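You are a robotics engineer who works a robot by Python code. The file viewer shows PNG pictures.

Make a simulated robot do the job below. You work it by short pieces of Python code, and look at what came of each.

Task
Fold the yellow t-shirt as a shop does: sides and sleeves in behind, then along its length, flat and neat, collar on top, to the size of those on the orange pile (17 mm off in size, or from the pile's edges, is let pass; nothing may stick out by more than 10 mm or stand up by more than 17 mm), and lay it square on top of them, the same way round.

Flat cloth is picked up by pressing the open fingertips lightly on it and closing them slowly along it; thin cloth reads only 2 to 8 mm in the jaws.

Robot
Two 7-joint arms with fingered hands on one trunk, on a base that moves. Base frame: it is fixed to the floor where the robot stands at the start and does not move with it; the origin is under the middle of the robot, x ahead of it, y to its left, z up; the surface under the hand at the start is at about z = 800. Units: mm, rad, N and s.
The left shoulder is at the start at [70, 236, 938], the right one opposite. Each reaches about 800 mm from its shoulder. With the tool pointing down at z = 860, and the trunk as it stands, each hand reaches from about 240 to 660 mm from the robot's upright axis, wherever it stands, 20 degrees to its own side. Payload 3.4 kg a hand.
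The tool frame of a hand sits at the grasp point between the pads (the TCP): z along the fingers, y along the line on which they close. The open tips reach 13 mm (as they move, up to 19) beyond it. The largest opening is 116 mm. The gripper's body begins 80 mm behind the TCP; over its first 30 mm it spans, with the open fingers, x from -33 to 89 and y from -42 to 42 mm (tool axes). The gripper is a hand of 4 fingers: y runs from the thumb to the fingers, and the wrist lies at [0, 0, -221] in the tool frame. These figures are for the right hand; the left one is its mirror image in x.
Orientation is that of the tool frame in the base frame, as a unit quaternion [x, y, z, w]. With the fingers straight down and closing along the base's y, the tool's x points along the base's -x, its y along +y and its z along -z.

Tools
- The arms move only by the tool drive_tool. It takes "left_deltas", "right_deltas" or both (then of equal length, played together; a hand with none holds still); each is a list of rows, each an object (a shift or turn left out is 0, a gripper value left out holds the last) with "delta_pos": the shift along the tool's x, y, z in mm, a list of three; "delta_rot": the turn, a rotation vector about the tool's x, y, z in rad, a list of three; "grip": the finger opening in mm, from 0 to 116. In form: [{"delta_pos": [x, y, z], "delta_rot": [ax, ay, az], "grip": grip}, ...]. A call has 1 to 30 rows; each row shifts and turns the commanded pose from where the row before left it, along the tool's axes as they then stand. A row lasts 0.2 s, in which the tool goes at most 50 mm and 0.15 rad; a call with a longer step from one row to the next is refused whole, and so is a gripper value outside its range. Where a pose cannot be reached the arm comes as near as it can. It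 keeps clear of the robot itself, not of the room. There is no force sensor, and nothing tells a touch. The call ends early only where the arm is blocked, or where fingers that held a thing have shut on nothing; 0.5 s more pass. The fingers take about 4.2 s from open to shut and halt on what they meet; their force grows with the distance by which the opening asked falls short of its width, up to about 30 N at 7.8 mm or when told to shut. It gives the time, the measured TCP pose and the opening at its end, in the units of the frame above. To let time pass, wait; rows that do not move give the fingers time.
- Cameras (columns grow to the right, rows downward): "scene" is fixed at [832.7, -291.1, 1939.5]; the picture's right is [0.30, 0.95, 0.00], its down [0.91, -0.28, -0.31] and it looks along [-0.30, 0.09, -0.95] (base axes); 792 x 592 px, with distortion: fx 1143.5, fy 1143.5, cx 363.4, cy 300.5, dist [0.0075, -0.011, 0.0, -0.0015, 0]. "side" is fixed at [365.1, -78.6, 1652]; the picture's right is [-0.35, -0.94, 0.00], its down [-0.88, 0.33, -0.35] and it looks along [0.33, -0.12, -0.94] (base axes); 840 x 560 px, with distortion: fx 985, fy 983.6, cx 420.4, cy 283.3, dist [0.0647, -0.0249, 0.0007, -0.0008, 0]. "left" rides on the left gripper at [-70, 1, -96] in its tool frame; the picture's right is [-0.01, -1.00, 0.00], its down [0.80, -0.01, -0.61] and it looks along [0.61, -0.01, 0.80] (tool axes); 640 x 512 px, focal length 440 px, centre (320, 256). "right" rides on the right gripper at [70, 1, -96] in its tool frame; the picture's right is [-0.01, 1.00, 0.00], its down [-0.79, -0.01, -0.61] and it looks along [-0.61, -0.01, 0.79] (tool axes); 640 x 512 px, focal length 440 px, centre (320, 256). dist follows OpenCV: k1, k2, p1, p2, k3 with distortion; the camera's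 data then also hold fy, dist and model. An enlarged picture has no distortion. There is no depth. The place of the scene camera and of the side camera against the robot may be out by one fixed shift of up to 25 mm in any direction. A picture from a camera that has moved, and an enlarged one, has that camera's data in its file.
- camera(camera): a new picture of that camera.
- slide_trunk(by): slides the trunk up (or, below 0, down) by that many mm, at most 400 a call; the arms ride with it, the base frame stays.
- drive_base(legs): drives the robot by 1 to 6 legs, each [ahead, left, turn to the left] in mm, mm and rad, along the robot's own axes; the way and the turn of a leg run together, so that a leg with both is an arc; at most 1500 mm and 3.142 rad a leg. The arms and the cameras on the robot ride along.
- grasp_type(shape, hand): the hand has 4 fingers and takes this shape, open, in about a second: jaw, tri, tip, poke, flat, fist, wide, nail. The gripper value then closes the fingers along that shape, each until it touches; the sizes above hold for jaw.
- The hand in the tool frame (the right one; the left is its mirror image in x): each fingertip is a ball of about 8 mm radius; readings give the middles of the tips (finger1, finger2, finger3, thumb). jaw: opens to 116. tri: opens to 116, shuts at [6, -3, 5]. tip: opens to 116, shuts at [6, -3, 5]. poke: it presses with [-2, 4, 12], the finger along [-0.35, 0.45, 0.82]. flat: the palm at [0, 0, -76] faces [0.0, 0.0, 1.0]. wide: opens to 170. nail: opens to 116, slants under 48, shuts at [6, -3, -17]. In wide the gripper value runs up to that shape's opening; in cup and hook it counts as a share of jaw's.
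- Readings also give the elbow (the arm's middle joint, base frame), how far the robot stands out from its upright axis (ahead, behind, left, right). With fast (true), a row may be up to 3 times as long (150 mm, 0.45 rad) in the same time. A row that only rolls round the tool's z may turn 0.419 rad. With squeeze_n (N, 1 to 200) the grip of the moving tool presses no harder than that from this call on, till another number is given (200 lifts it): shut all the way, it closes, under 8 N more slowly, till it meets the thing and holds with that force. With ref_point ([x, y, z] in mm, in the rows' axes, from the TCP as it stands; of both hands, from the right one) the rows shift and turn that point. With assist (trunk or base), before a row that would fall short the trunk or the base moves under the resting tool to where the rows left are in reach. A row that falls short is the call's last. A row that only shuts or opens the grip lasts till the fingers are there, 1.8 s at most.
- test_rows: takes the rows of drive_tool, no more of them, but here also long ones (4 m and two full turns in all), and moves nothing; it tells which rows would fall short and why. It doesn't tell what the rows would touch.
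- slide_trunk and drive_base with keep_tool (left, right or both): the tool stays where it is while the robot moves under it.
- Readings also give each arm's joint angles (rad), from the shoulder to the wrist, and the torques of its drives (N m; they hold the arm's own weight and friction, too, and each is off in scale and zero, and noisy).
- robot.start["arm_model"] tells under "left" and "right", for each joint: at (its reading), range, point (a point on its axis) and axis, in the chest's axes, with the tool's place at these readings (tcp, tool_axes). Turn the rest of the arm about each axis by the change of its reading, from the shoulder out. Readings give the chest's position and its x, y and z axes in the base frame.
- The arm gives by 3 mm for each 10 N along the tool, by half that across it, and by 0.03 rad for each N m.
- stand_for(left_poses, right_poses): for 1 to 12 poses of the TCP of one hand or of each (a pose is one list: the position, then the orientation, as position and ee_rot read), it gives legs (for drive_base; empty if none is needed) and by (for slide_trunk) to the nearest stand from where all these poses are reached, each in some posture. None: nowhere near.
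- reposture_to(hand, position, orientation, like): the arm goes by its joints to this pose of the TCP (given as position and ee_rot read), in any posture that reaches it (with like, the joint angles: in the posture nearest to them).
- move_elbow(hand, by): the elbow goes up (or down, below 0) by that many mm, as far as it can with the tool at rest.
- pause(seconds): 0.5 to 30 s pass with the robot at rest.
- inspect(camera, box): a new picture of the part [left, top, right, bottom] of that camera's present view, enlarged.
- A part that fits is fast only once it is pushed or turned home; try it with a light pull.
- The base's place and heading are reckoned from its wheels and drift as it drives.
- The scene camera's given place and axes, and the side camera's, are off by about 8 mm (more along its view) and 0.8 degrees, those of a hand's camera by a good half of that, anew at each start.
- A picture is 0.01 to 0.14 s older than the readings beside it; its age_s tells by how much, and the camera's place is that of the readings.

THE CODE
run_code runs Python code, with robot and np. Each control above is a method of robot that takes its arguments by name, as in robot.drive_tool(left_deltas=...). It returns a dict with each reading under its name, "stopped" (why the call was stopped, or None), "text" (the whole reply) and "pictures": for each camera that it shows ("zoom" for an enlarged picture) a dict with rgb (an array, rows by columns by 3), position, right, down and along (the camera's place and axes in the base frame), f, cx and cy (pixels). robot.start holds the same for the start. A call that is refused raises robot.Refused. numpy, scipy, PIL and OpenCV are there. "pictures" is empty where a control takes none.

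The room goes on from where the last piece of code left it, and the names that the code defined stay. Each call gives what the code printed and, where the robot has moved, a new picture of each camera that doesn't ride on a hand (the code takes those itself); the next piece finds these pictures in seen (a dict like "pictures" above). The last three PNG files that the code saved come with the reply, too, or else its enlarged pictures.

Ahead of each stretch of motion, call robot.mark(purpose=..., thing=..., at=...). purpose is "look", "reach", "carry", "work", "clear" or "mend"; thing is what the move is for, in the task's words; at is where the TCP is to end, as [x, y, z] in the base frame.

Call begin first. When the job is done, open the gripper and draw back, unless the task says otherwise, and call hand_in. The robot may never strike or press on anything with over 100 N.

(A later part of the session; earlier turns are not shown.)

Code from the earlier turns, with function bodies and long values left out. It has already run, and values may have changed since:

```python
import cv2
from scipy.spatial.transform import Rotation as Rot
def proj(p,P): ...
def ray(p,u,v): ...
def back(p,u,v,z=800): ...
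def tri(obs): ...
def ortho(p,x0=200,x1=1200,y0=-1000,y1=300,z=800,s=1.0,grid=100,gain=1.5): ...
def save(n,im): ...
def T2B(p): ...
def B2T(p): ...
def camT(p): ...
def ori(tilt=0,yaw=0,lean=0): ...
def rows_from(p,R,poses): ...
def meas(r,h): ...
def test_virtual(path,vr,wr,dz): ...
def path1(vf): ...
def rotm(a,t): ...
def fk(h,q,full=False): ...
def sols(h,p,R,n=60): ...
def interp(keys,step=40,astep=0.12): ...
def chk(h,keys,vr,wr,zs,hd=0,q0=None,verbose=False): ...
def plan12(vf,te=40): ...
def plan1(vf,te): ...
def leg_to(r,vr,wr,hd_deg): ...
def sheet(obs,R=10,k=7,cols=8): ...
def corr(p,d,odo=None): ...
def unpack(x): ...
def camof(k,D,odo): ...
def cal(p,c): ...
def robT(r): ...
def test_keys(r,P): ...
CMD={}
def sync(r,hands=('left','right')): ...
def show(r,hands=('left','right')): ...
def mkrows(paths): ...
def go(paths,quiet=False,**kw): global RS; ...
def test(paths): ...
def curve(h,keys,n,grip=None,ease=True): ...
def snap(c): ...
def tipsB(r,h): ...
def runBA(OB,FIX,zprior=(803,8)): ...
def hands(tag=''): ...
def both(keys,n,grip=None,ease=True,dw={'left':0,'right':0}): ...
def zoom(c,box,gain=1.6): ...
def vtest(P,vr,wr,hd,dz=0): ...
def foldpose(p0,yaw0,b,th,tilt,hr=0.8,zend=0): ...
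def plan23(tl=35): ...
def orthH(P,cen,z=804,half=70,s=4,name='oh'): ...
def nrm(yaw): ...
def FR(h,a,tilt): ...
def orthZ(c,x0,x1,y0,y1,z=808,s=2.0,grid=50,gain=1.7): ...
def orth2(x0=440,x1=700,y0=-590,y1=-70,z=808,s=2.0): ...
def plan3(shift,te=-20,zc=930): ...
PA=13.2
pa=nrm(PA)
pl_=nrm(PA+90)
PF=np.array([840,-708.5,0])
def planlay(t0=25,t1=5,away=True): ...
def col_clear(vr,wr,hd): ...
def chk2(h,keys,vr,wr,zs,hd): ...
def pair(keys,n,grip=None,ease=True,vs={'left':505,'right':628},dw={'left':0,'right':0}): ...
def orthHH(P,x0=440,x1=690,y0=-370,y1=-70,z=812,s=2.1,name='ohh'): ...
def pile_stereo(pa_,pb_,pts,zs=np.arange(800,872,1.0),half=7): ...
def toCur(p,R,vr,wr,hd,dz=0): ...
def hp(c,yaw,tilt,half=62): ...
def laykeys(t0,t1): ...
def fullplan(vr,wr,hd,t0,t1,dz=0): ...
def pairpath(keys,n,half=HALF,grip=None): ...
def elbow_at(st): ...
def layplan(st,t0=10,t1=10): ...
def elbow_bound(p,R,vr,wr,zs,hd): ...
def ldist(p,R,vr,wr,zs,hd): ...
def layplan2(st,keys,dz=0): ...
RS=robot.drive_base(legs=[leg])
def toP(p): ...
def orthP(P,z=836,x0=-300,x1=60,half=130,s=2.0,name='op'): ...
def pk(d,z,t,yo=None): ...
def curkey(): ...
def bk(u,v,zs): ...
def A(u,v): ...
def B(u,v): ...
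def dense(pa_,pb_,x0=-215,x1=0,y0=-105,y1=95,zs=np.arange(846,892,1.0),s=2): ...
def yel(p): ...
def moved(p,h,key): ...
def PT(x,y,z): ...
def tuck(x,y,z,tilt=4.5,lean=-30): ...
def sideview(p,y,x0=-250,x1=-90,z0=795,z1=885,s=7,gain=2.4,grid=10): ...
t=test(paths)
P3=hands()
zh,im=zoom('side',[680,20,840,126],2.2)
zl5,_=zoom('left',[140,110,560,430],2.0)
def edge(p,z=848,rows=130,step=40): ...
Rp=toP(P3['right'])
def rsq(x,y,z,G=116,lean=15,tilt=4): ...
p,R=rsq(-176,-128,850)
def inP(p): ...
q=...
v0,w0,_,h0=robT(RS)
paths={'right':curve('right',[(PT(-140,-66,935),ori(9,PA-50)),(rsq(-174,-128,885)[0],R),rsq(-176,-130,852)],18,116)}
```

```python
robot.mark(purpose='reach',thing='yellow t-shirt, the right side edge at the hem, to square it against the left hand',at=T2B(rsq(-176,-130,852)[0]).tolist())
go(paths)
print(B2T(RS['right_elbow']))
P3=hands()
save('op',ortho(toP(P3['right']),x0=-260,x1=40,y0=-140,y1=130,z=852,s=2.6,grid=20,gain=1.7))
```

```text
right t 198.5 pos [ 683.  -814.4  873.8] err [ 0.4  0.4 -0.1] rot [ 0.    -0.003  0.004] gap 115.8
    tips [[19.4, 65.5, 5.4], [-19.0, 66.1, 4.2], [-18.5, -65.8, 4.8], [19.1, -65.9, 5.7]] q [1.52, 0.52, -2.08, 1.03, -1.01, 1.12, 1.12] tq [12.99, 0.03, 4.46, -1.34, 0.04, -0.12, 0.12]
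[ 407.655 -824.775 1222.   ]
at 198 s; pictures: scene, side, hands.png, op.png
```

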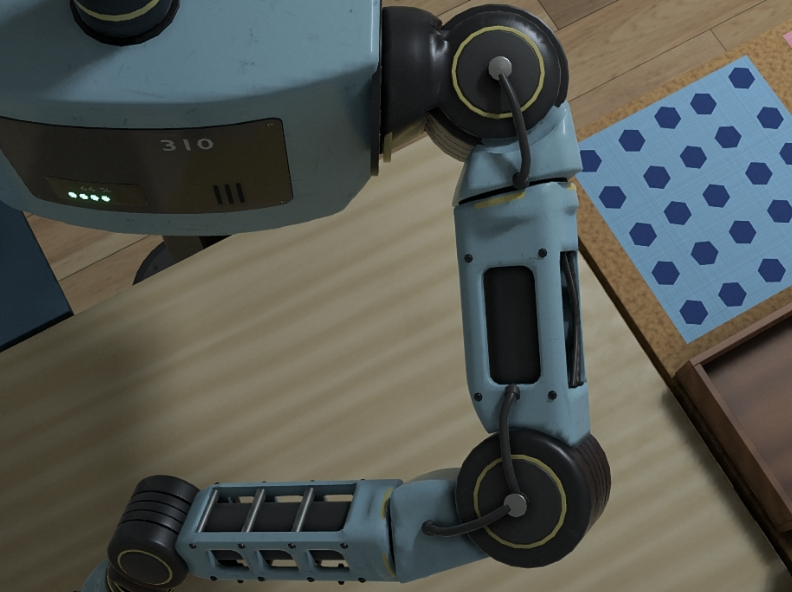

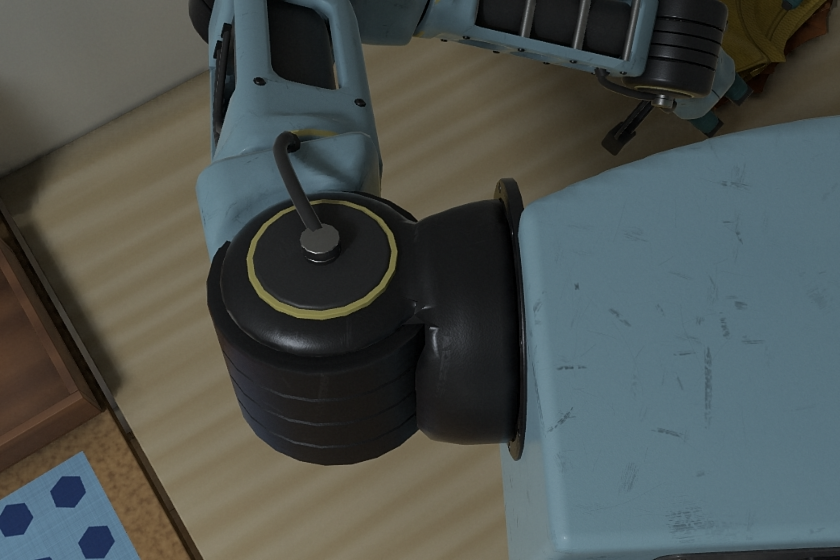

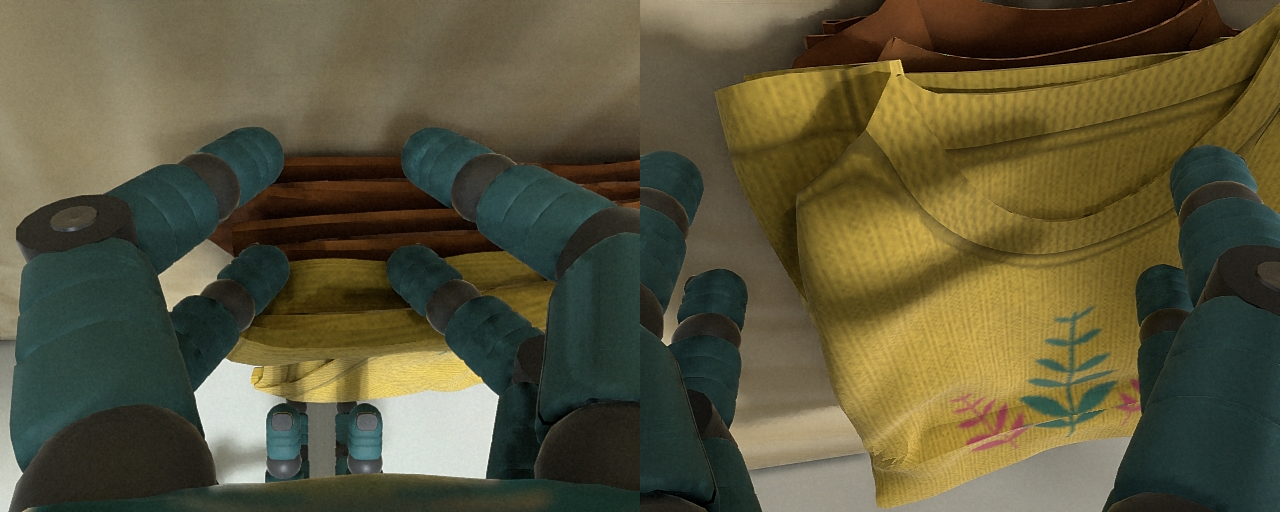

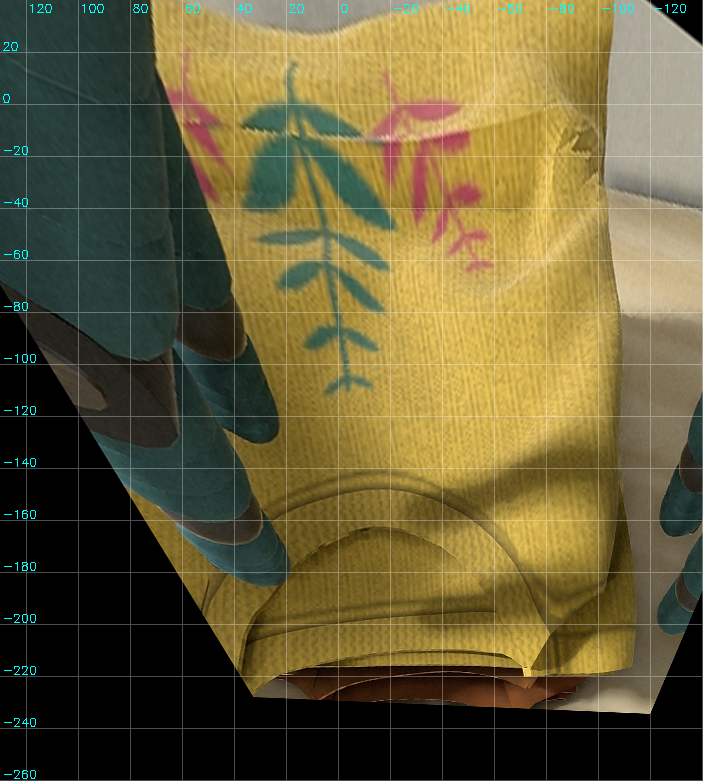

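```python
robot.mark(purpose='work',thing='yellow t-shirt, square its sides between both hands',at=T2B(rsq(-180,-102,848.5)[0]).tolist())
paths={'right':[rsq(x,y,z)+(116,) for x,y,z in ((-178,-128,848),(-180,-124,846),(-180,-119,846),(-180,-114,846),(-180,-109,847),(-180,-105,848),(-180,-102,848.5))]}
t=test(paths); print(t)
if 'every row' in t: go(paths)
P3=hands(); zh,im=zoom('side',[680,0,840,106],2.2); save('zb',im)
save('op',ortho(toP(P3['right']),x0=-260,x1=40,y0=-140,y1=130,z=855,s=2.6,grid=20,gain=1.7))
```

```text
every row is in reach
right t 200.2 pos [ 672.6 -788.7  870.7] err [ 0.3 -0.2  0.3] rot [-0.002 -0.004  0.001] gap 115.8
    tips [[19.4, 65.5, 5.4], [-19.0, 66.1, 4.2], [-18.5, -65.8, 4.8], [19.1, -65.9, 5.7]] q [1.55, 0.56, -2.11, 1.19, -1.06, 1.05, 1.23] tq [12.3, 0.19, 5.1, -1.05, 0.19, -0.1, 0.04]
at 201 s; pictures: scene, side, hands.png, zb.png, op.png
```

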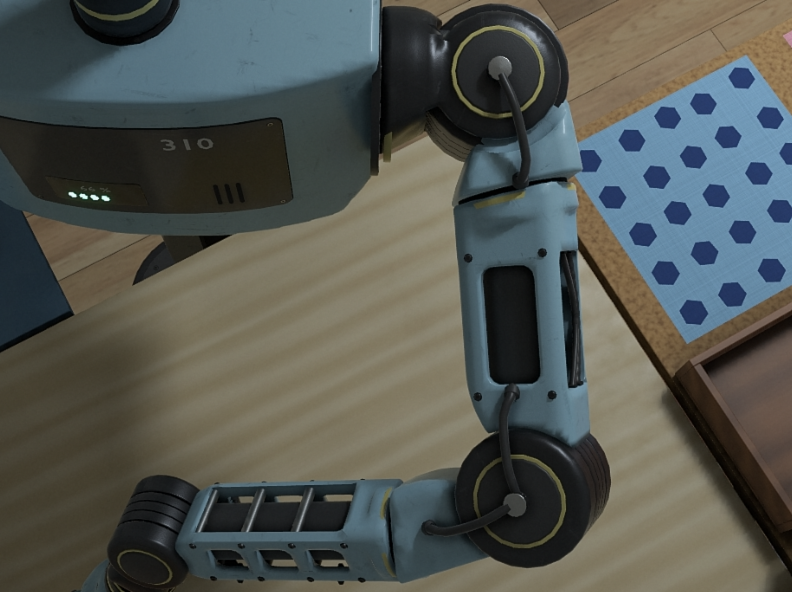

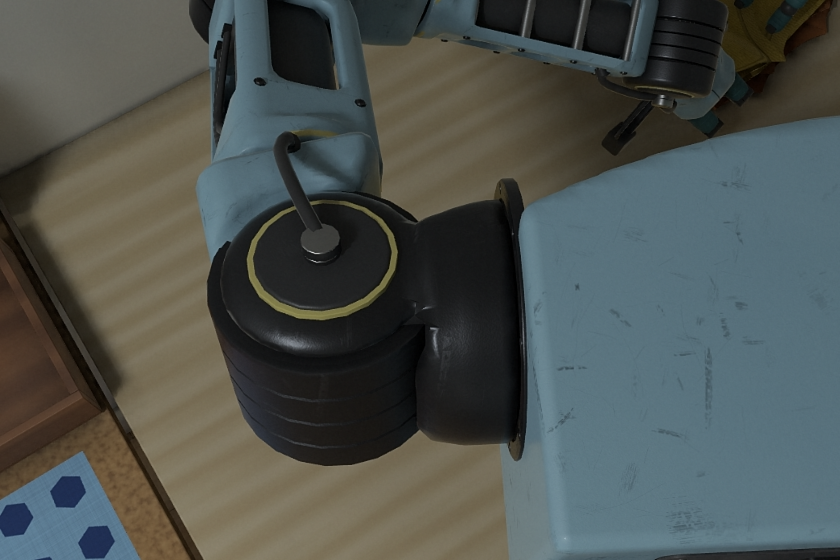

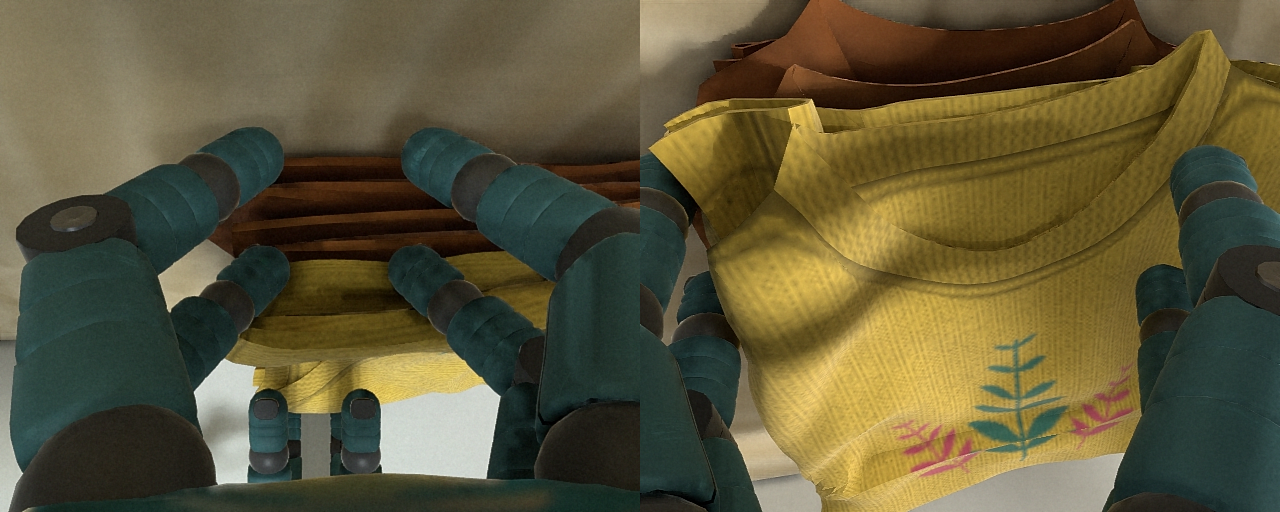

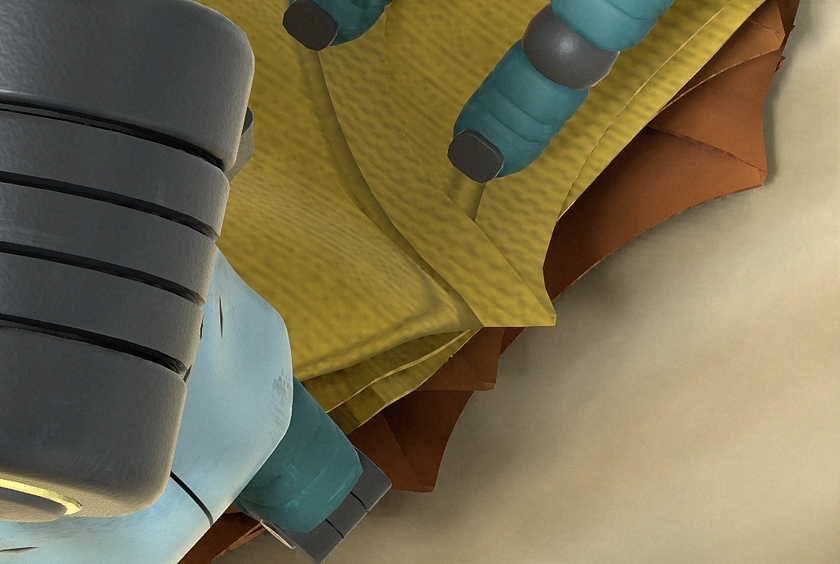

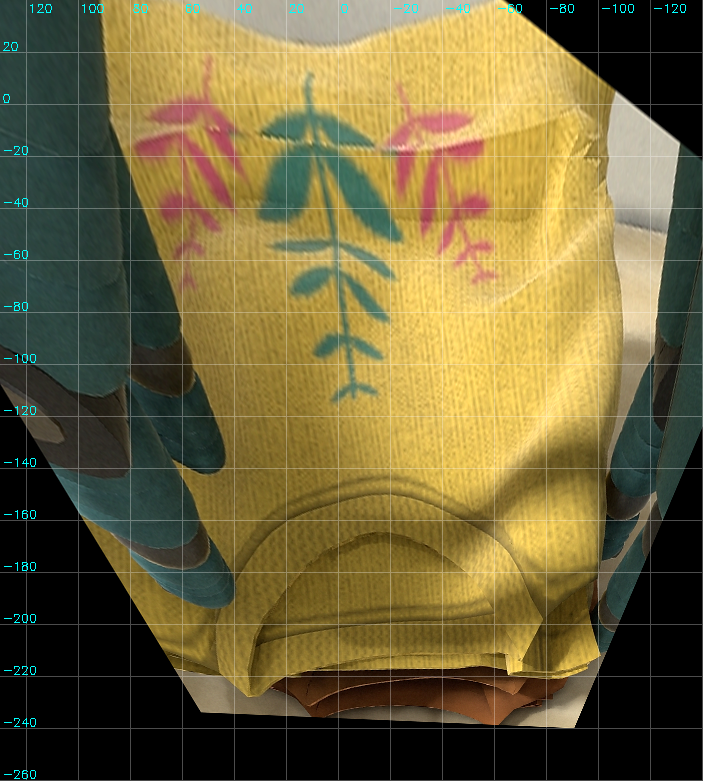

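```python
robot.mark(purpose='clear',thing='yellow t-shirt, left fingertips off its side',at=T2B(tuck(-173,112,850)[0]).tolist())
paths={'left':[tuck(-173,y,z)+(30,) for y,z in ((85,848),(89,848.5),(94,849),(100,849),(106,849),(112,850))]}
t=test(paths); print(t)
if 'every row' in t: go(paths)
P3=hands(); zh,im=zoom('side',[680,0,840,106],2.2); save('zb',im)
zl5,_=zoom('left',[170,140,560,430],2.0); q=toP(zl5); save('sv',sideview(q,83))
```

```text
every row is in reach
left t 202.4 pos [ 642.2 -619.5  843.9] err [ 0.1  0.9 -0.9] rot [0.001 0.002 0.001] gap 30.1
    tips [[-19.1, 23.3, 4.2], [18.8, 22.9, 4.8], [19.3, -23.1, 5.5], [-17.0, -22.5, 5.1]] q [1.3, 0.3, -1.99, 1.82, -2.52, 0.93, 2.67] tq [11.94, -0.89, 6.07, 2.02, -0.42, 0.07, -0.01]
at 202 s; pictures: scene, side, hands.png, zb.png, sv.png
```

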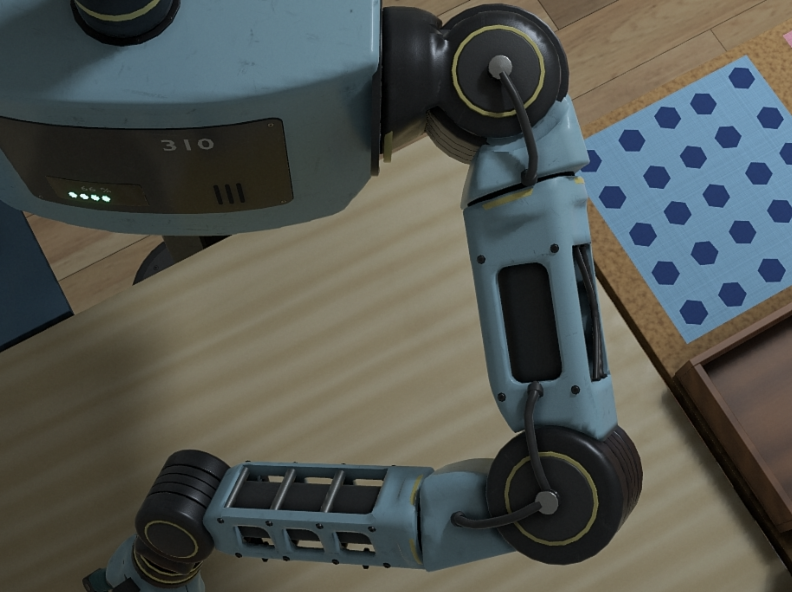

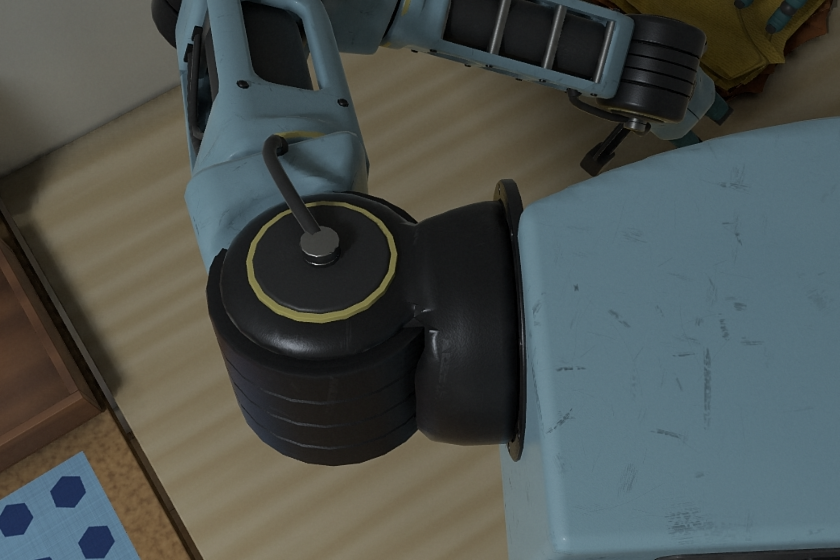

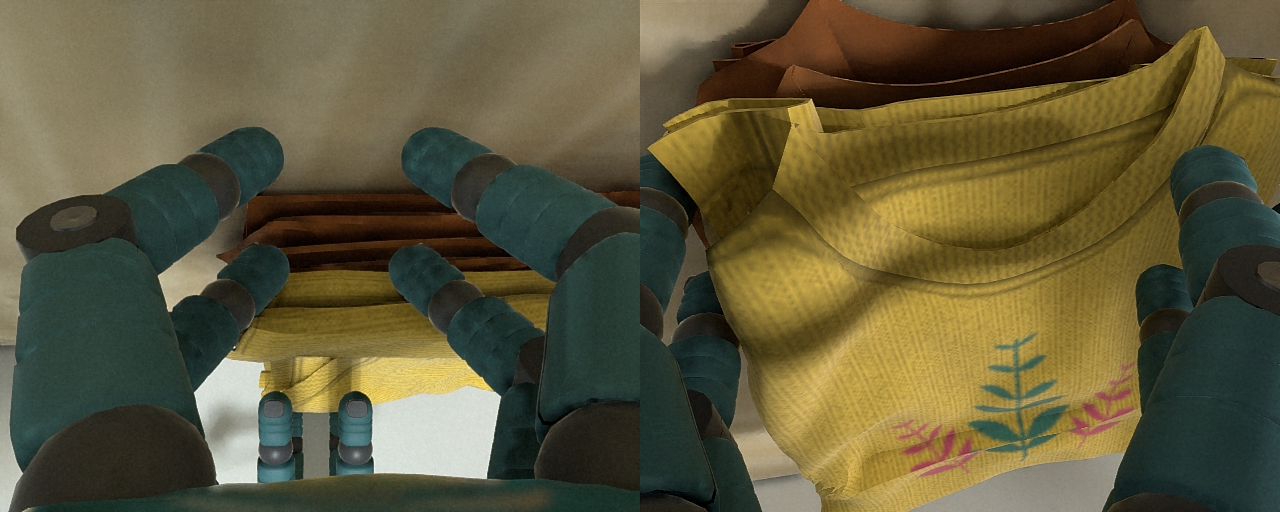

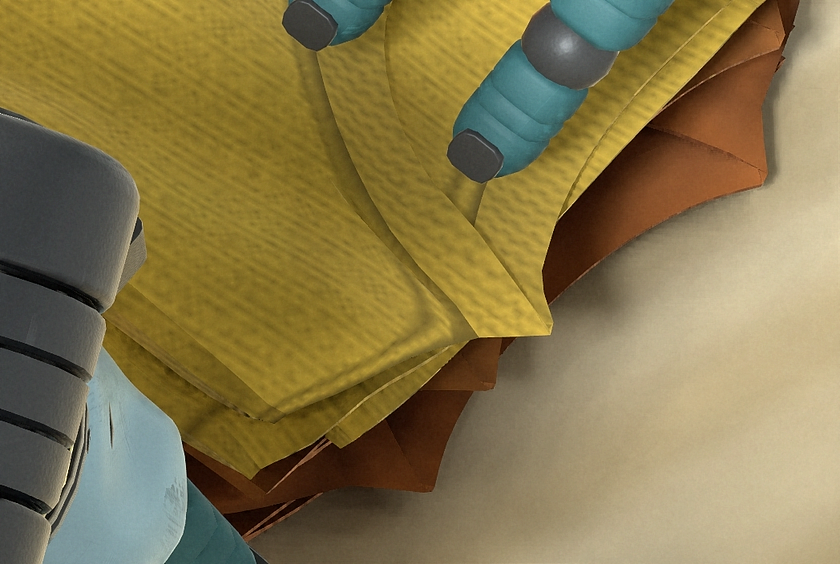

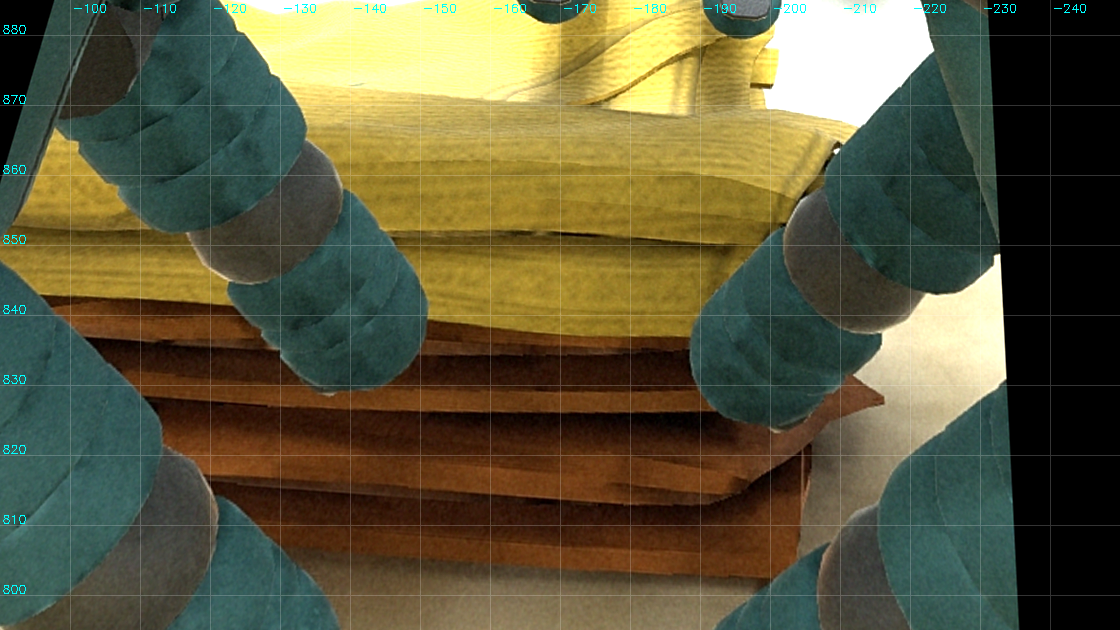

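```python
zq=toP(zh)
print('hem',back(zq,252,478,840).round(1),back(zq,180,425,842).round(1),'inner ply',back(zq,343,447,838).round(1),'collar',back(zq,551,335,858).round(1),'shoulder',back(zq,272,422,855).round(1),'orange corner',back(zq,267,492,825).round(1))
robot.mark(purpose='clear',thing='yellow t-shirt, right fingertips off its side',at=T2B(rsq(-180,-126,854)[0]).tolist())
paths={'right':[rsq(-180,y,z)+(116,) for y,z in ((-104,849),(-108,850),(-113,851),(-118,852),(-123,853),(-126,854))]}
t=test(paths); print(t)
if 'every row' in t: go(paths)
P3=hands(); zh,im=zoom('side',[680,0,840,106],2.2); save('zb',im)
save('op',ortho(toP(P3['right']),x0=-260,x1=40,y0=-140,y1=130,z=850,s=2.6,grid=20,gain=1.7))
```

```text
hem [-201.    84.8  840. ] [-185.2   86.5  842. ] inner ply [-208.3   66.8  838. ] collar [-223.8   36.7  858. ] shoulder [-199.1   83.6  855. ] orange corner [-202.1   74.9  825. ]
every row is in reach
right t 204.0 pos [ 677.9 -812.   876.3] err [ 0.1 -0.2  0.4] rot [-0.002 -0.004  0.001] gap 115.8
    tips [[19.4, 65.5, 5.4], [-19.0, 66.1, 4.2], [-18.5, -65.8, 4.8], [19.1, -65.9, 5.7]] q [1.54, 0.54, -2.08, 1.08, -1.03, 1.11, 1.15] tq [12.89, -0.59, 4.98, -1.6, 0.12, -0.02, 0.07]
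at 204 s; pictures: scene, side, hands.png, zb.png, op.png
```

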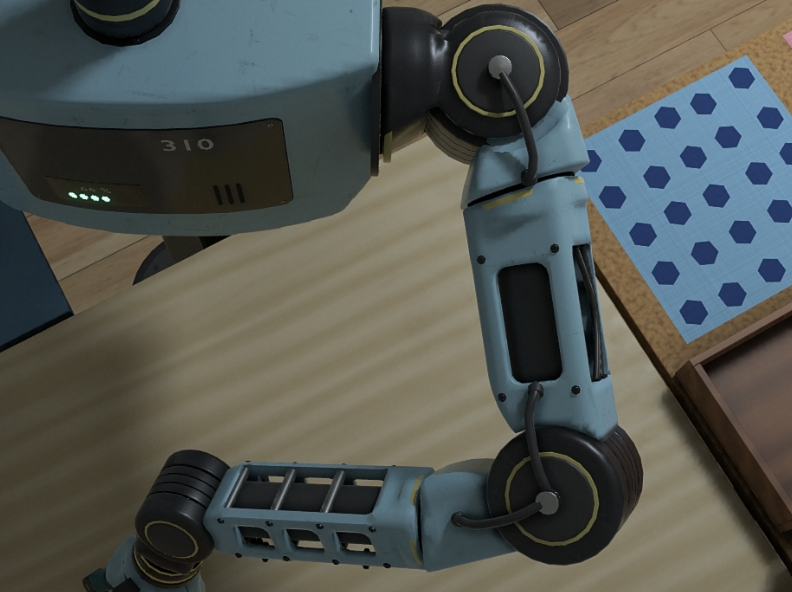

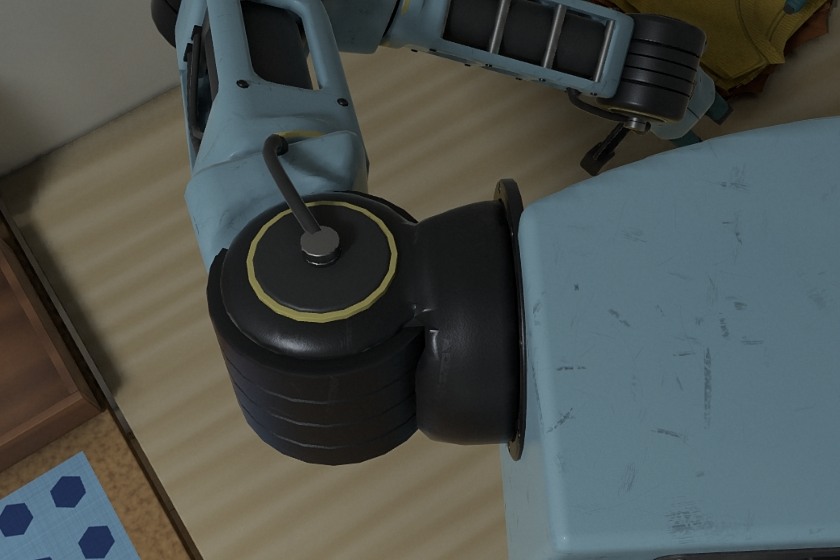

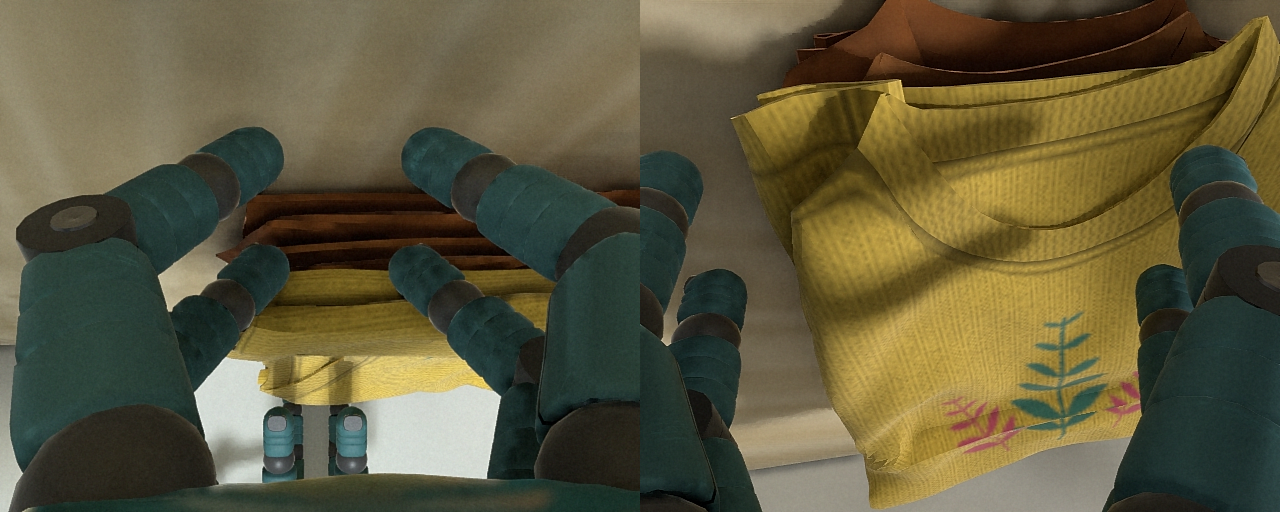

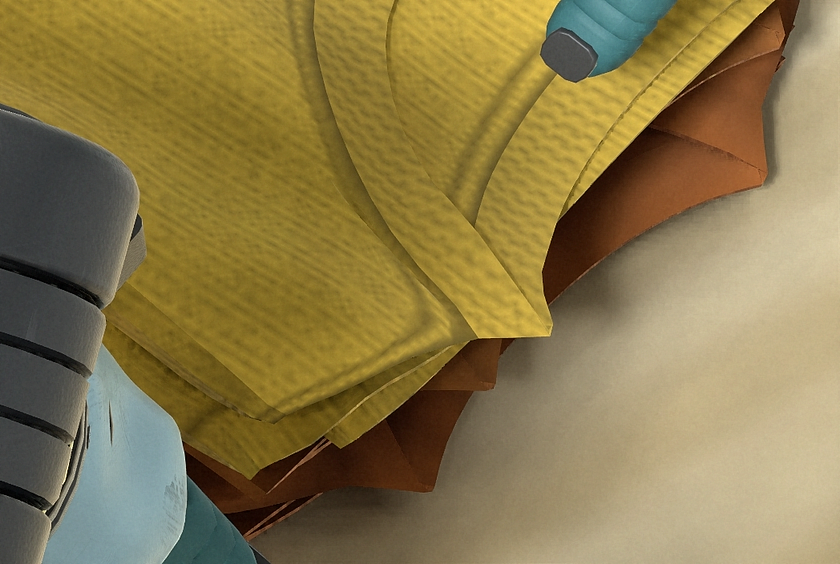

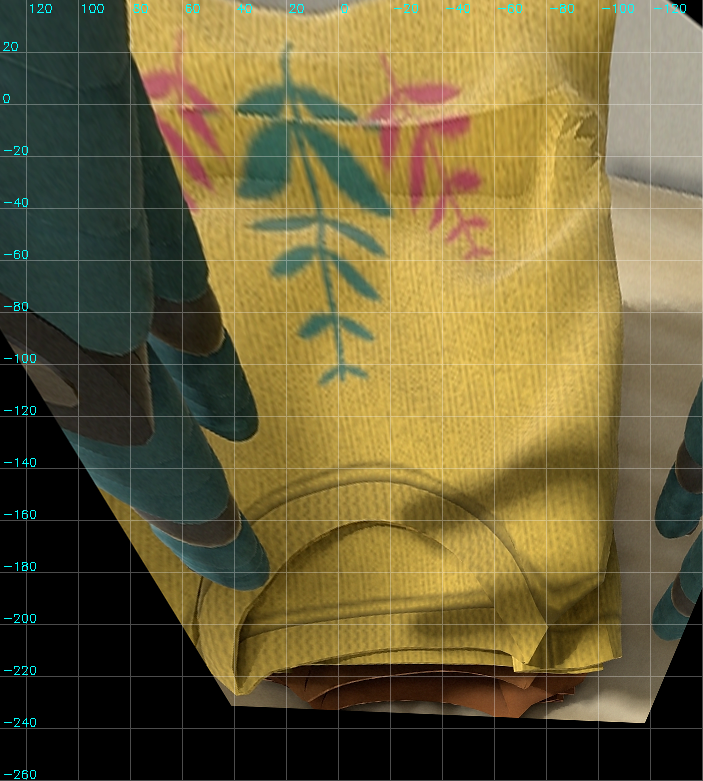

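```python
zq=toP(zh); Rp=toP(P3['right'])
print('left collar tip',tri([(zq,551,335),(Rp,628,17)]))
print('right hem corner',[back(Rp,92,118,z).round(1)[:2] for z in (838,845,852)])
def neck(x,y,z,tilt=8):
    """right hand upright, closing across the shirt: the middle of its four fingertips at this place of the pile frame"""
    R=rsq(0,0,0,lean=0,tilt=tilt)[1]; return (PT(x,y,z)-R@[0,0,5],R)
robot.mark(purpose='reach',thing='yellow t-shirt, both sides of the collar, to draw the right side in',at=T2B(neck(-181,-11,849)[0]).tolist())
ps=curve('right',[rsq(-180,-124,884),neck(-181,-22,896),neck(-181,-11,880)],11)
ps=[(p,R,g) for (p,R,_),g in zip(ps,[116,116,116,114,110,105,100,95,90,86,86])]
paths={'right':ps}
for p,R,g in ps: print(inP(p+R@[0,-(g/2+8),5]).round(0),inP(p+R@[0,(g/2+8),5]).round(0))
t=test(paths); print(t)
if 'every row' in t: go(paths)
P3=hands(); zh,im=zoom('side',[680,0,840,106],2.2); save('zb',im)
save('op',ortho(toP(P3['right']),x0=-260,x1=40,y0=-140,y1=130,z=850,s=2.6,grid=20,gain=1.7))
```

```text
left collar tip (array([-225.773,   34.897,  854.853]), [2.4161638274695307, 2.4161638274696116])
right hem corner [array([-207.4, -111.5]), array([-210.3, -109.9]), array([-213.3, -108.3])]
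[-180. -126.  862.] [-182.    2.  896.]
[-180. -125.  873.] [-182.    2.  907.]
[-180. -124.  883.] [-182.    3.  917.]
[-180. -122.  886.] [-182.    5.  916.]
[-180. -115.  889.] [-182.    9.  912.]
[-180. -104.  892.] [-182.   17.  907.]
[-181.  -91.  895.] [-181.   24.  902.]
[-181.  -81.  896.] [-181.   30.  898.]
[-181.  -72.  894.] [-181.   34.  894.]
[-181.  -66.  887.] [-181.   36.  887.]
[-181.  -62.  880.] [-181.   40.  880.]
every row is in reach
right t 206.6 pos [ 665.6 -760.3  885.2] err [-0.   0.4  0.2] rot [0.005 0.002 0.002] gap 85.8
    tips [[18.9, 49.6, 4.9], [-19.1, 49.4, 4.9], [-18.3, -50.7, 5.1], [19.0, -51.2, 4.1]] q [1.72, 0.61, -2.22, 1.61, -1.48, 0.86, 1.76] tq [11.38, -0.47, 5.49, -0.82, -0.12, -0.26, 0.07]
at 207 s; pictures: scene, side, hands.png, zb.png, op.png
```

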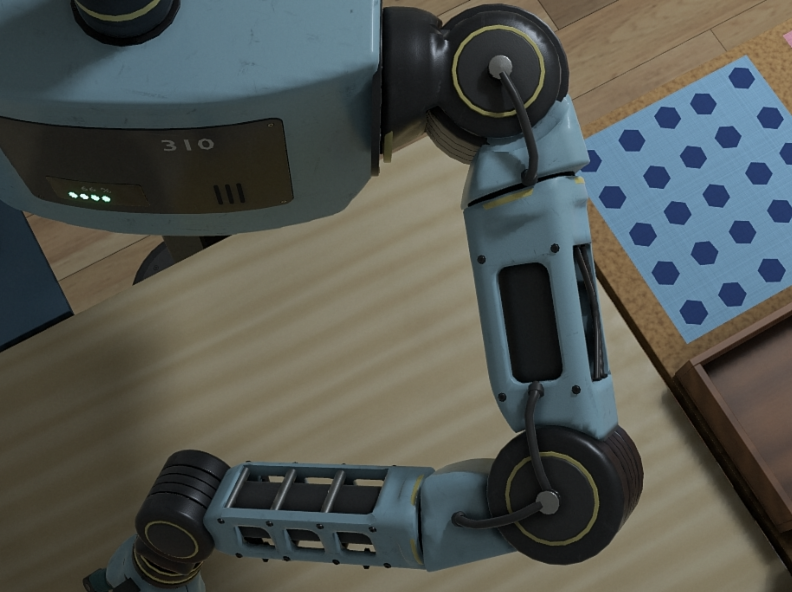

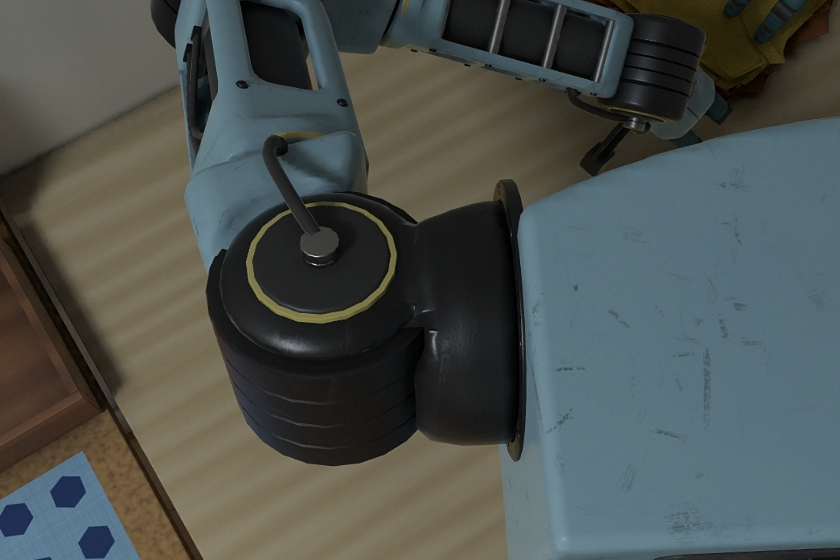

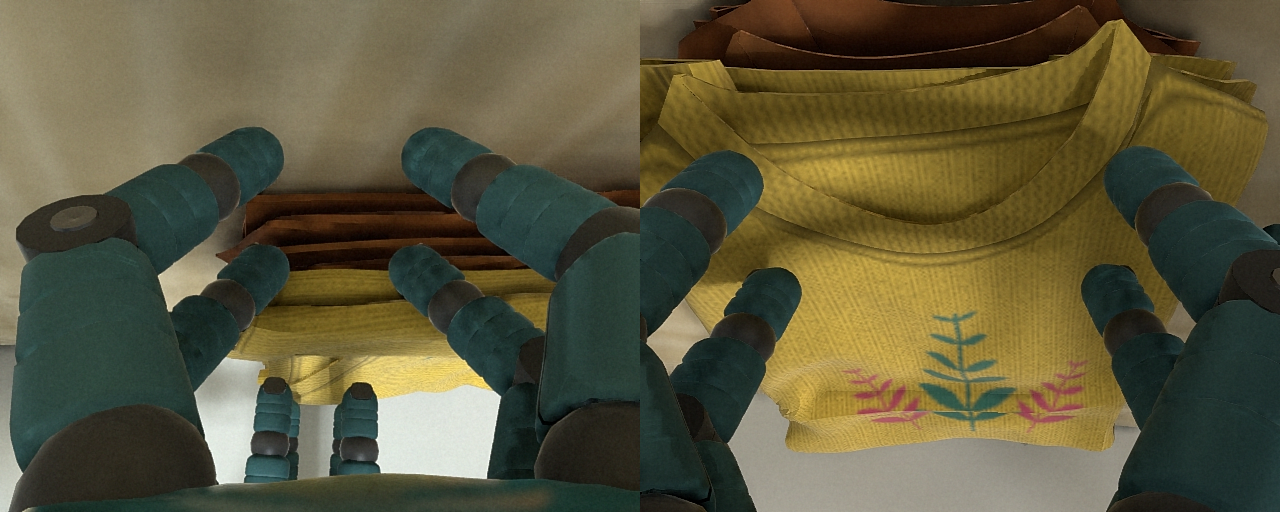

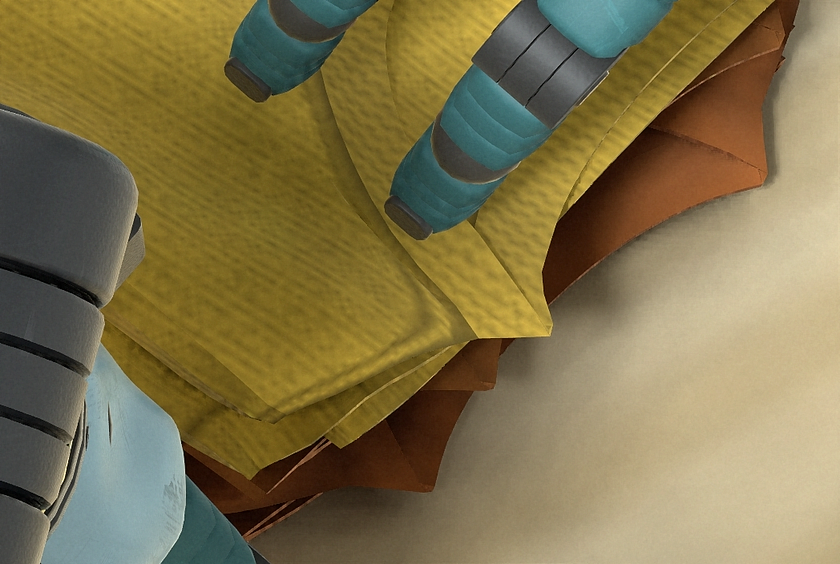

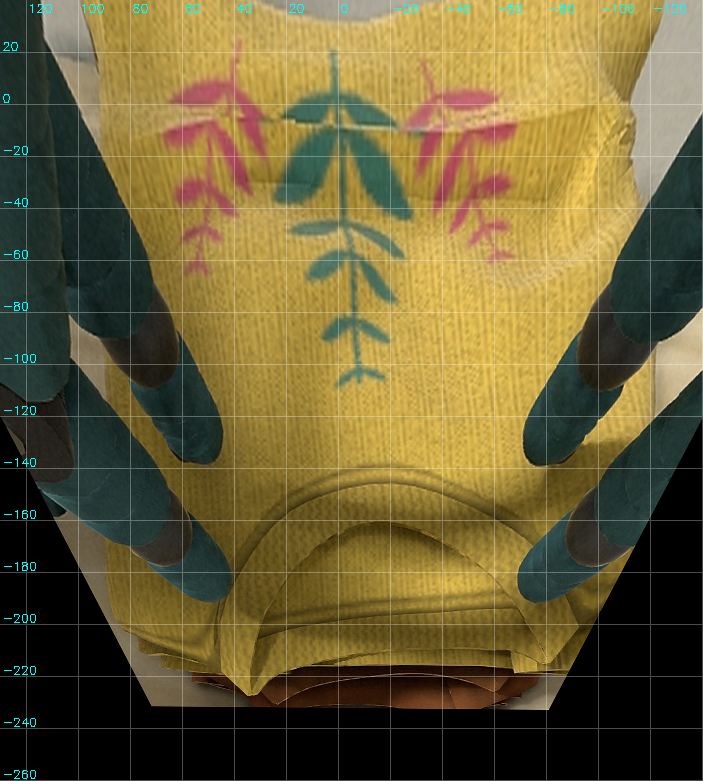

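```python
Rq=toP(P3['right'])
for k,(u1,v1,u2,v2) in {'yellow R collar tip':(248,95,32,75),'yellow R collar base':(218,148,17,120),'orange R tip':(242,54,97,31),'orange L tip':(547,12,440,7),'yellow L tip':(628,17,478,19),'print top':(423,325,313,320),'R under corner':(261,80,80,60),'magR tip':(306,400,205,370)}.items():
    p,e=tri([(Rp,u1,v1),(Rq,u2,v2)]); print(k,p.round(1),round(e[0],1))
for r in pile_stereo(Rp,Rq,[(x,y) for x in (-205,-180,-160,-140,-120) for y in (10,-15,-40,-60)],zs=np.arange(836,885,0.5),half=9): print(r)
print('left hem corner',tri([(zq,252,478),(Rq,615,83)]),'inner',tri([(zq,343,447),(Rq,591,62)]),'shoulder',tri([(zq,272,422),(Rq,627,113)]))
```

```text
yellow R collar tip [-220.7  -72.6  864.4] 0.3
yellow R collar base [-209.8  -80.8  865.7] 0.6
orange R tip [-218.8  -69.4  830.8] 0.3
orange L tip [-223.9   29.5  828.9] 0.0
yellow L tip [-229.5   31.4  857.5] 0.4
print top [-115.6   -8.7  860. ] 0.4
R under corner [-218.4  -67.4  850.3] 0.3
magR tip [-80.7 -59.7 861.9] 0.2
(-205, 10, 857.5, 0.72)
(-205, -15, 843.5, 0.86)
(-205, -40, 841.0, 0.89)
(-205, -60, 842.0, 0.72)
(-180, 10, 857.0, 0.76)
(-180, -15, 848.5, 0.71)
(-180, -40, 849.5, 0.75)
(-180, -60, 850.0, 0.41)
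(-160, 10, 860.0, 0.76)
(-160, -15, 859.0, 0.7)
(-160, -40, 855.0, 0.63)
(-160, -60, 858.5, 0.48)
(-140, 10, 856.5, 0.44)
(-140, -15, 856.0, 0.75)
(-140, -40, 853.5, 0.61)
(-140, -60, 850.5, 0.37)
(-120, 10, 859.5, 0.34)
(-120, -15, 858.5, 0.84)
(-120, -40, 859.0, 0.55)
(-120, -60, 864.5, 0.32)
left hem corner (array([-202.851,   84.316,  838.047]), [2.2303863742683863, 2.2303863742684396]) inner (array([-211.356,   71.105,  842.952]), [2.2025416948293146, 2.2025416948294194]) shoulder (array([-200.554,   82.293,  851.843]), [2.1004446978828564, 2.100444697882931])
at 207 s; pictures: none, as the robot has not moved
```

```python
robot.mark(purpose='work',thing='yellow t-shirt, draw its sides in at the collar end',at=T2B(neck(-181,-12,849)[0]).tolist())
paths={'right':[neck(-181,-12,z)+(g,) for z,g in ((875,86),(867,86),(859,86),(853,86),(850,86),(849,86),(849,81),(849,76),(849,71),(849,71))]}
t=test(paths); print(t)
if 'every row' in t: go(paths)
P3=hands(); zh,im=zoom('side',[680,0,840,106],2.2); save('zb',im)
save('op',ortho(toP(P3['right']),x0=-260,x1=40,y0=-140,y1=130,z=845,s=2.6,grid=20,gain=1.7))
```

```text
every row is in reach
right t 210.1 pos [ 667.  -762.2  858.6] err [ 1.2 -0.5  4.6] rot [-0.005  0.    -0.001] gap 33.4
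    tips [[19.3, 6.8, -2.1], [-18.7, 12.1, -0.3], [-19.2, -9.8, -1.3], [17.6, -24.6, 1.8]] q [1.61, 0.6, -2.17, 1.55, -1.55, 0.86, 1.75] tq [6.22, -2.6, 2.75, 1.96, 1.22, -0.37, 0.21]
at 211 s; pictures: scene, side, hands.png, zb.png, op.png
```

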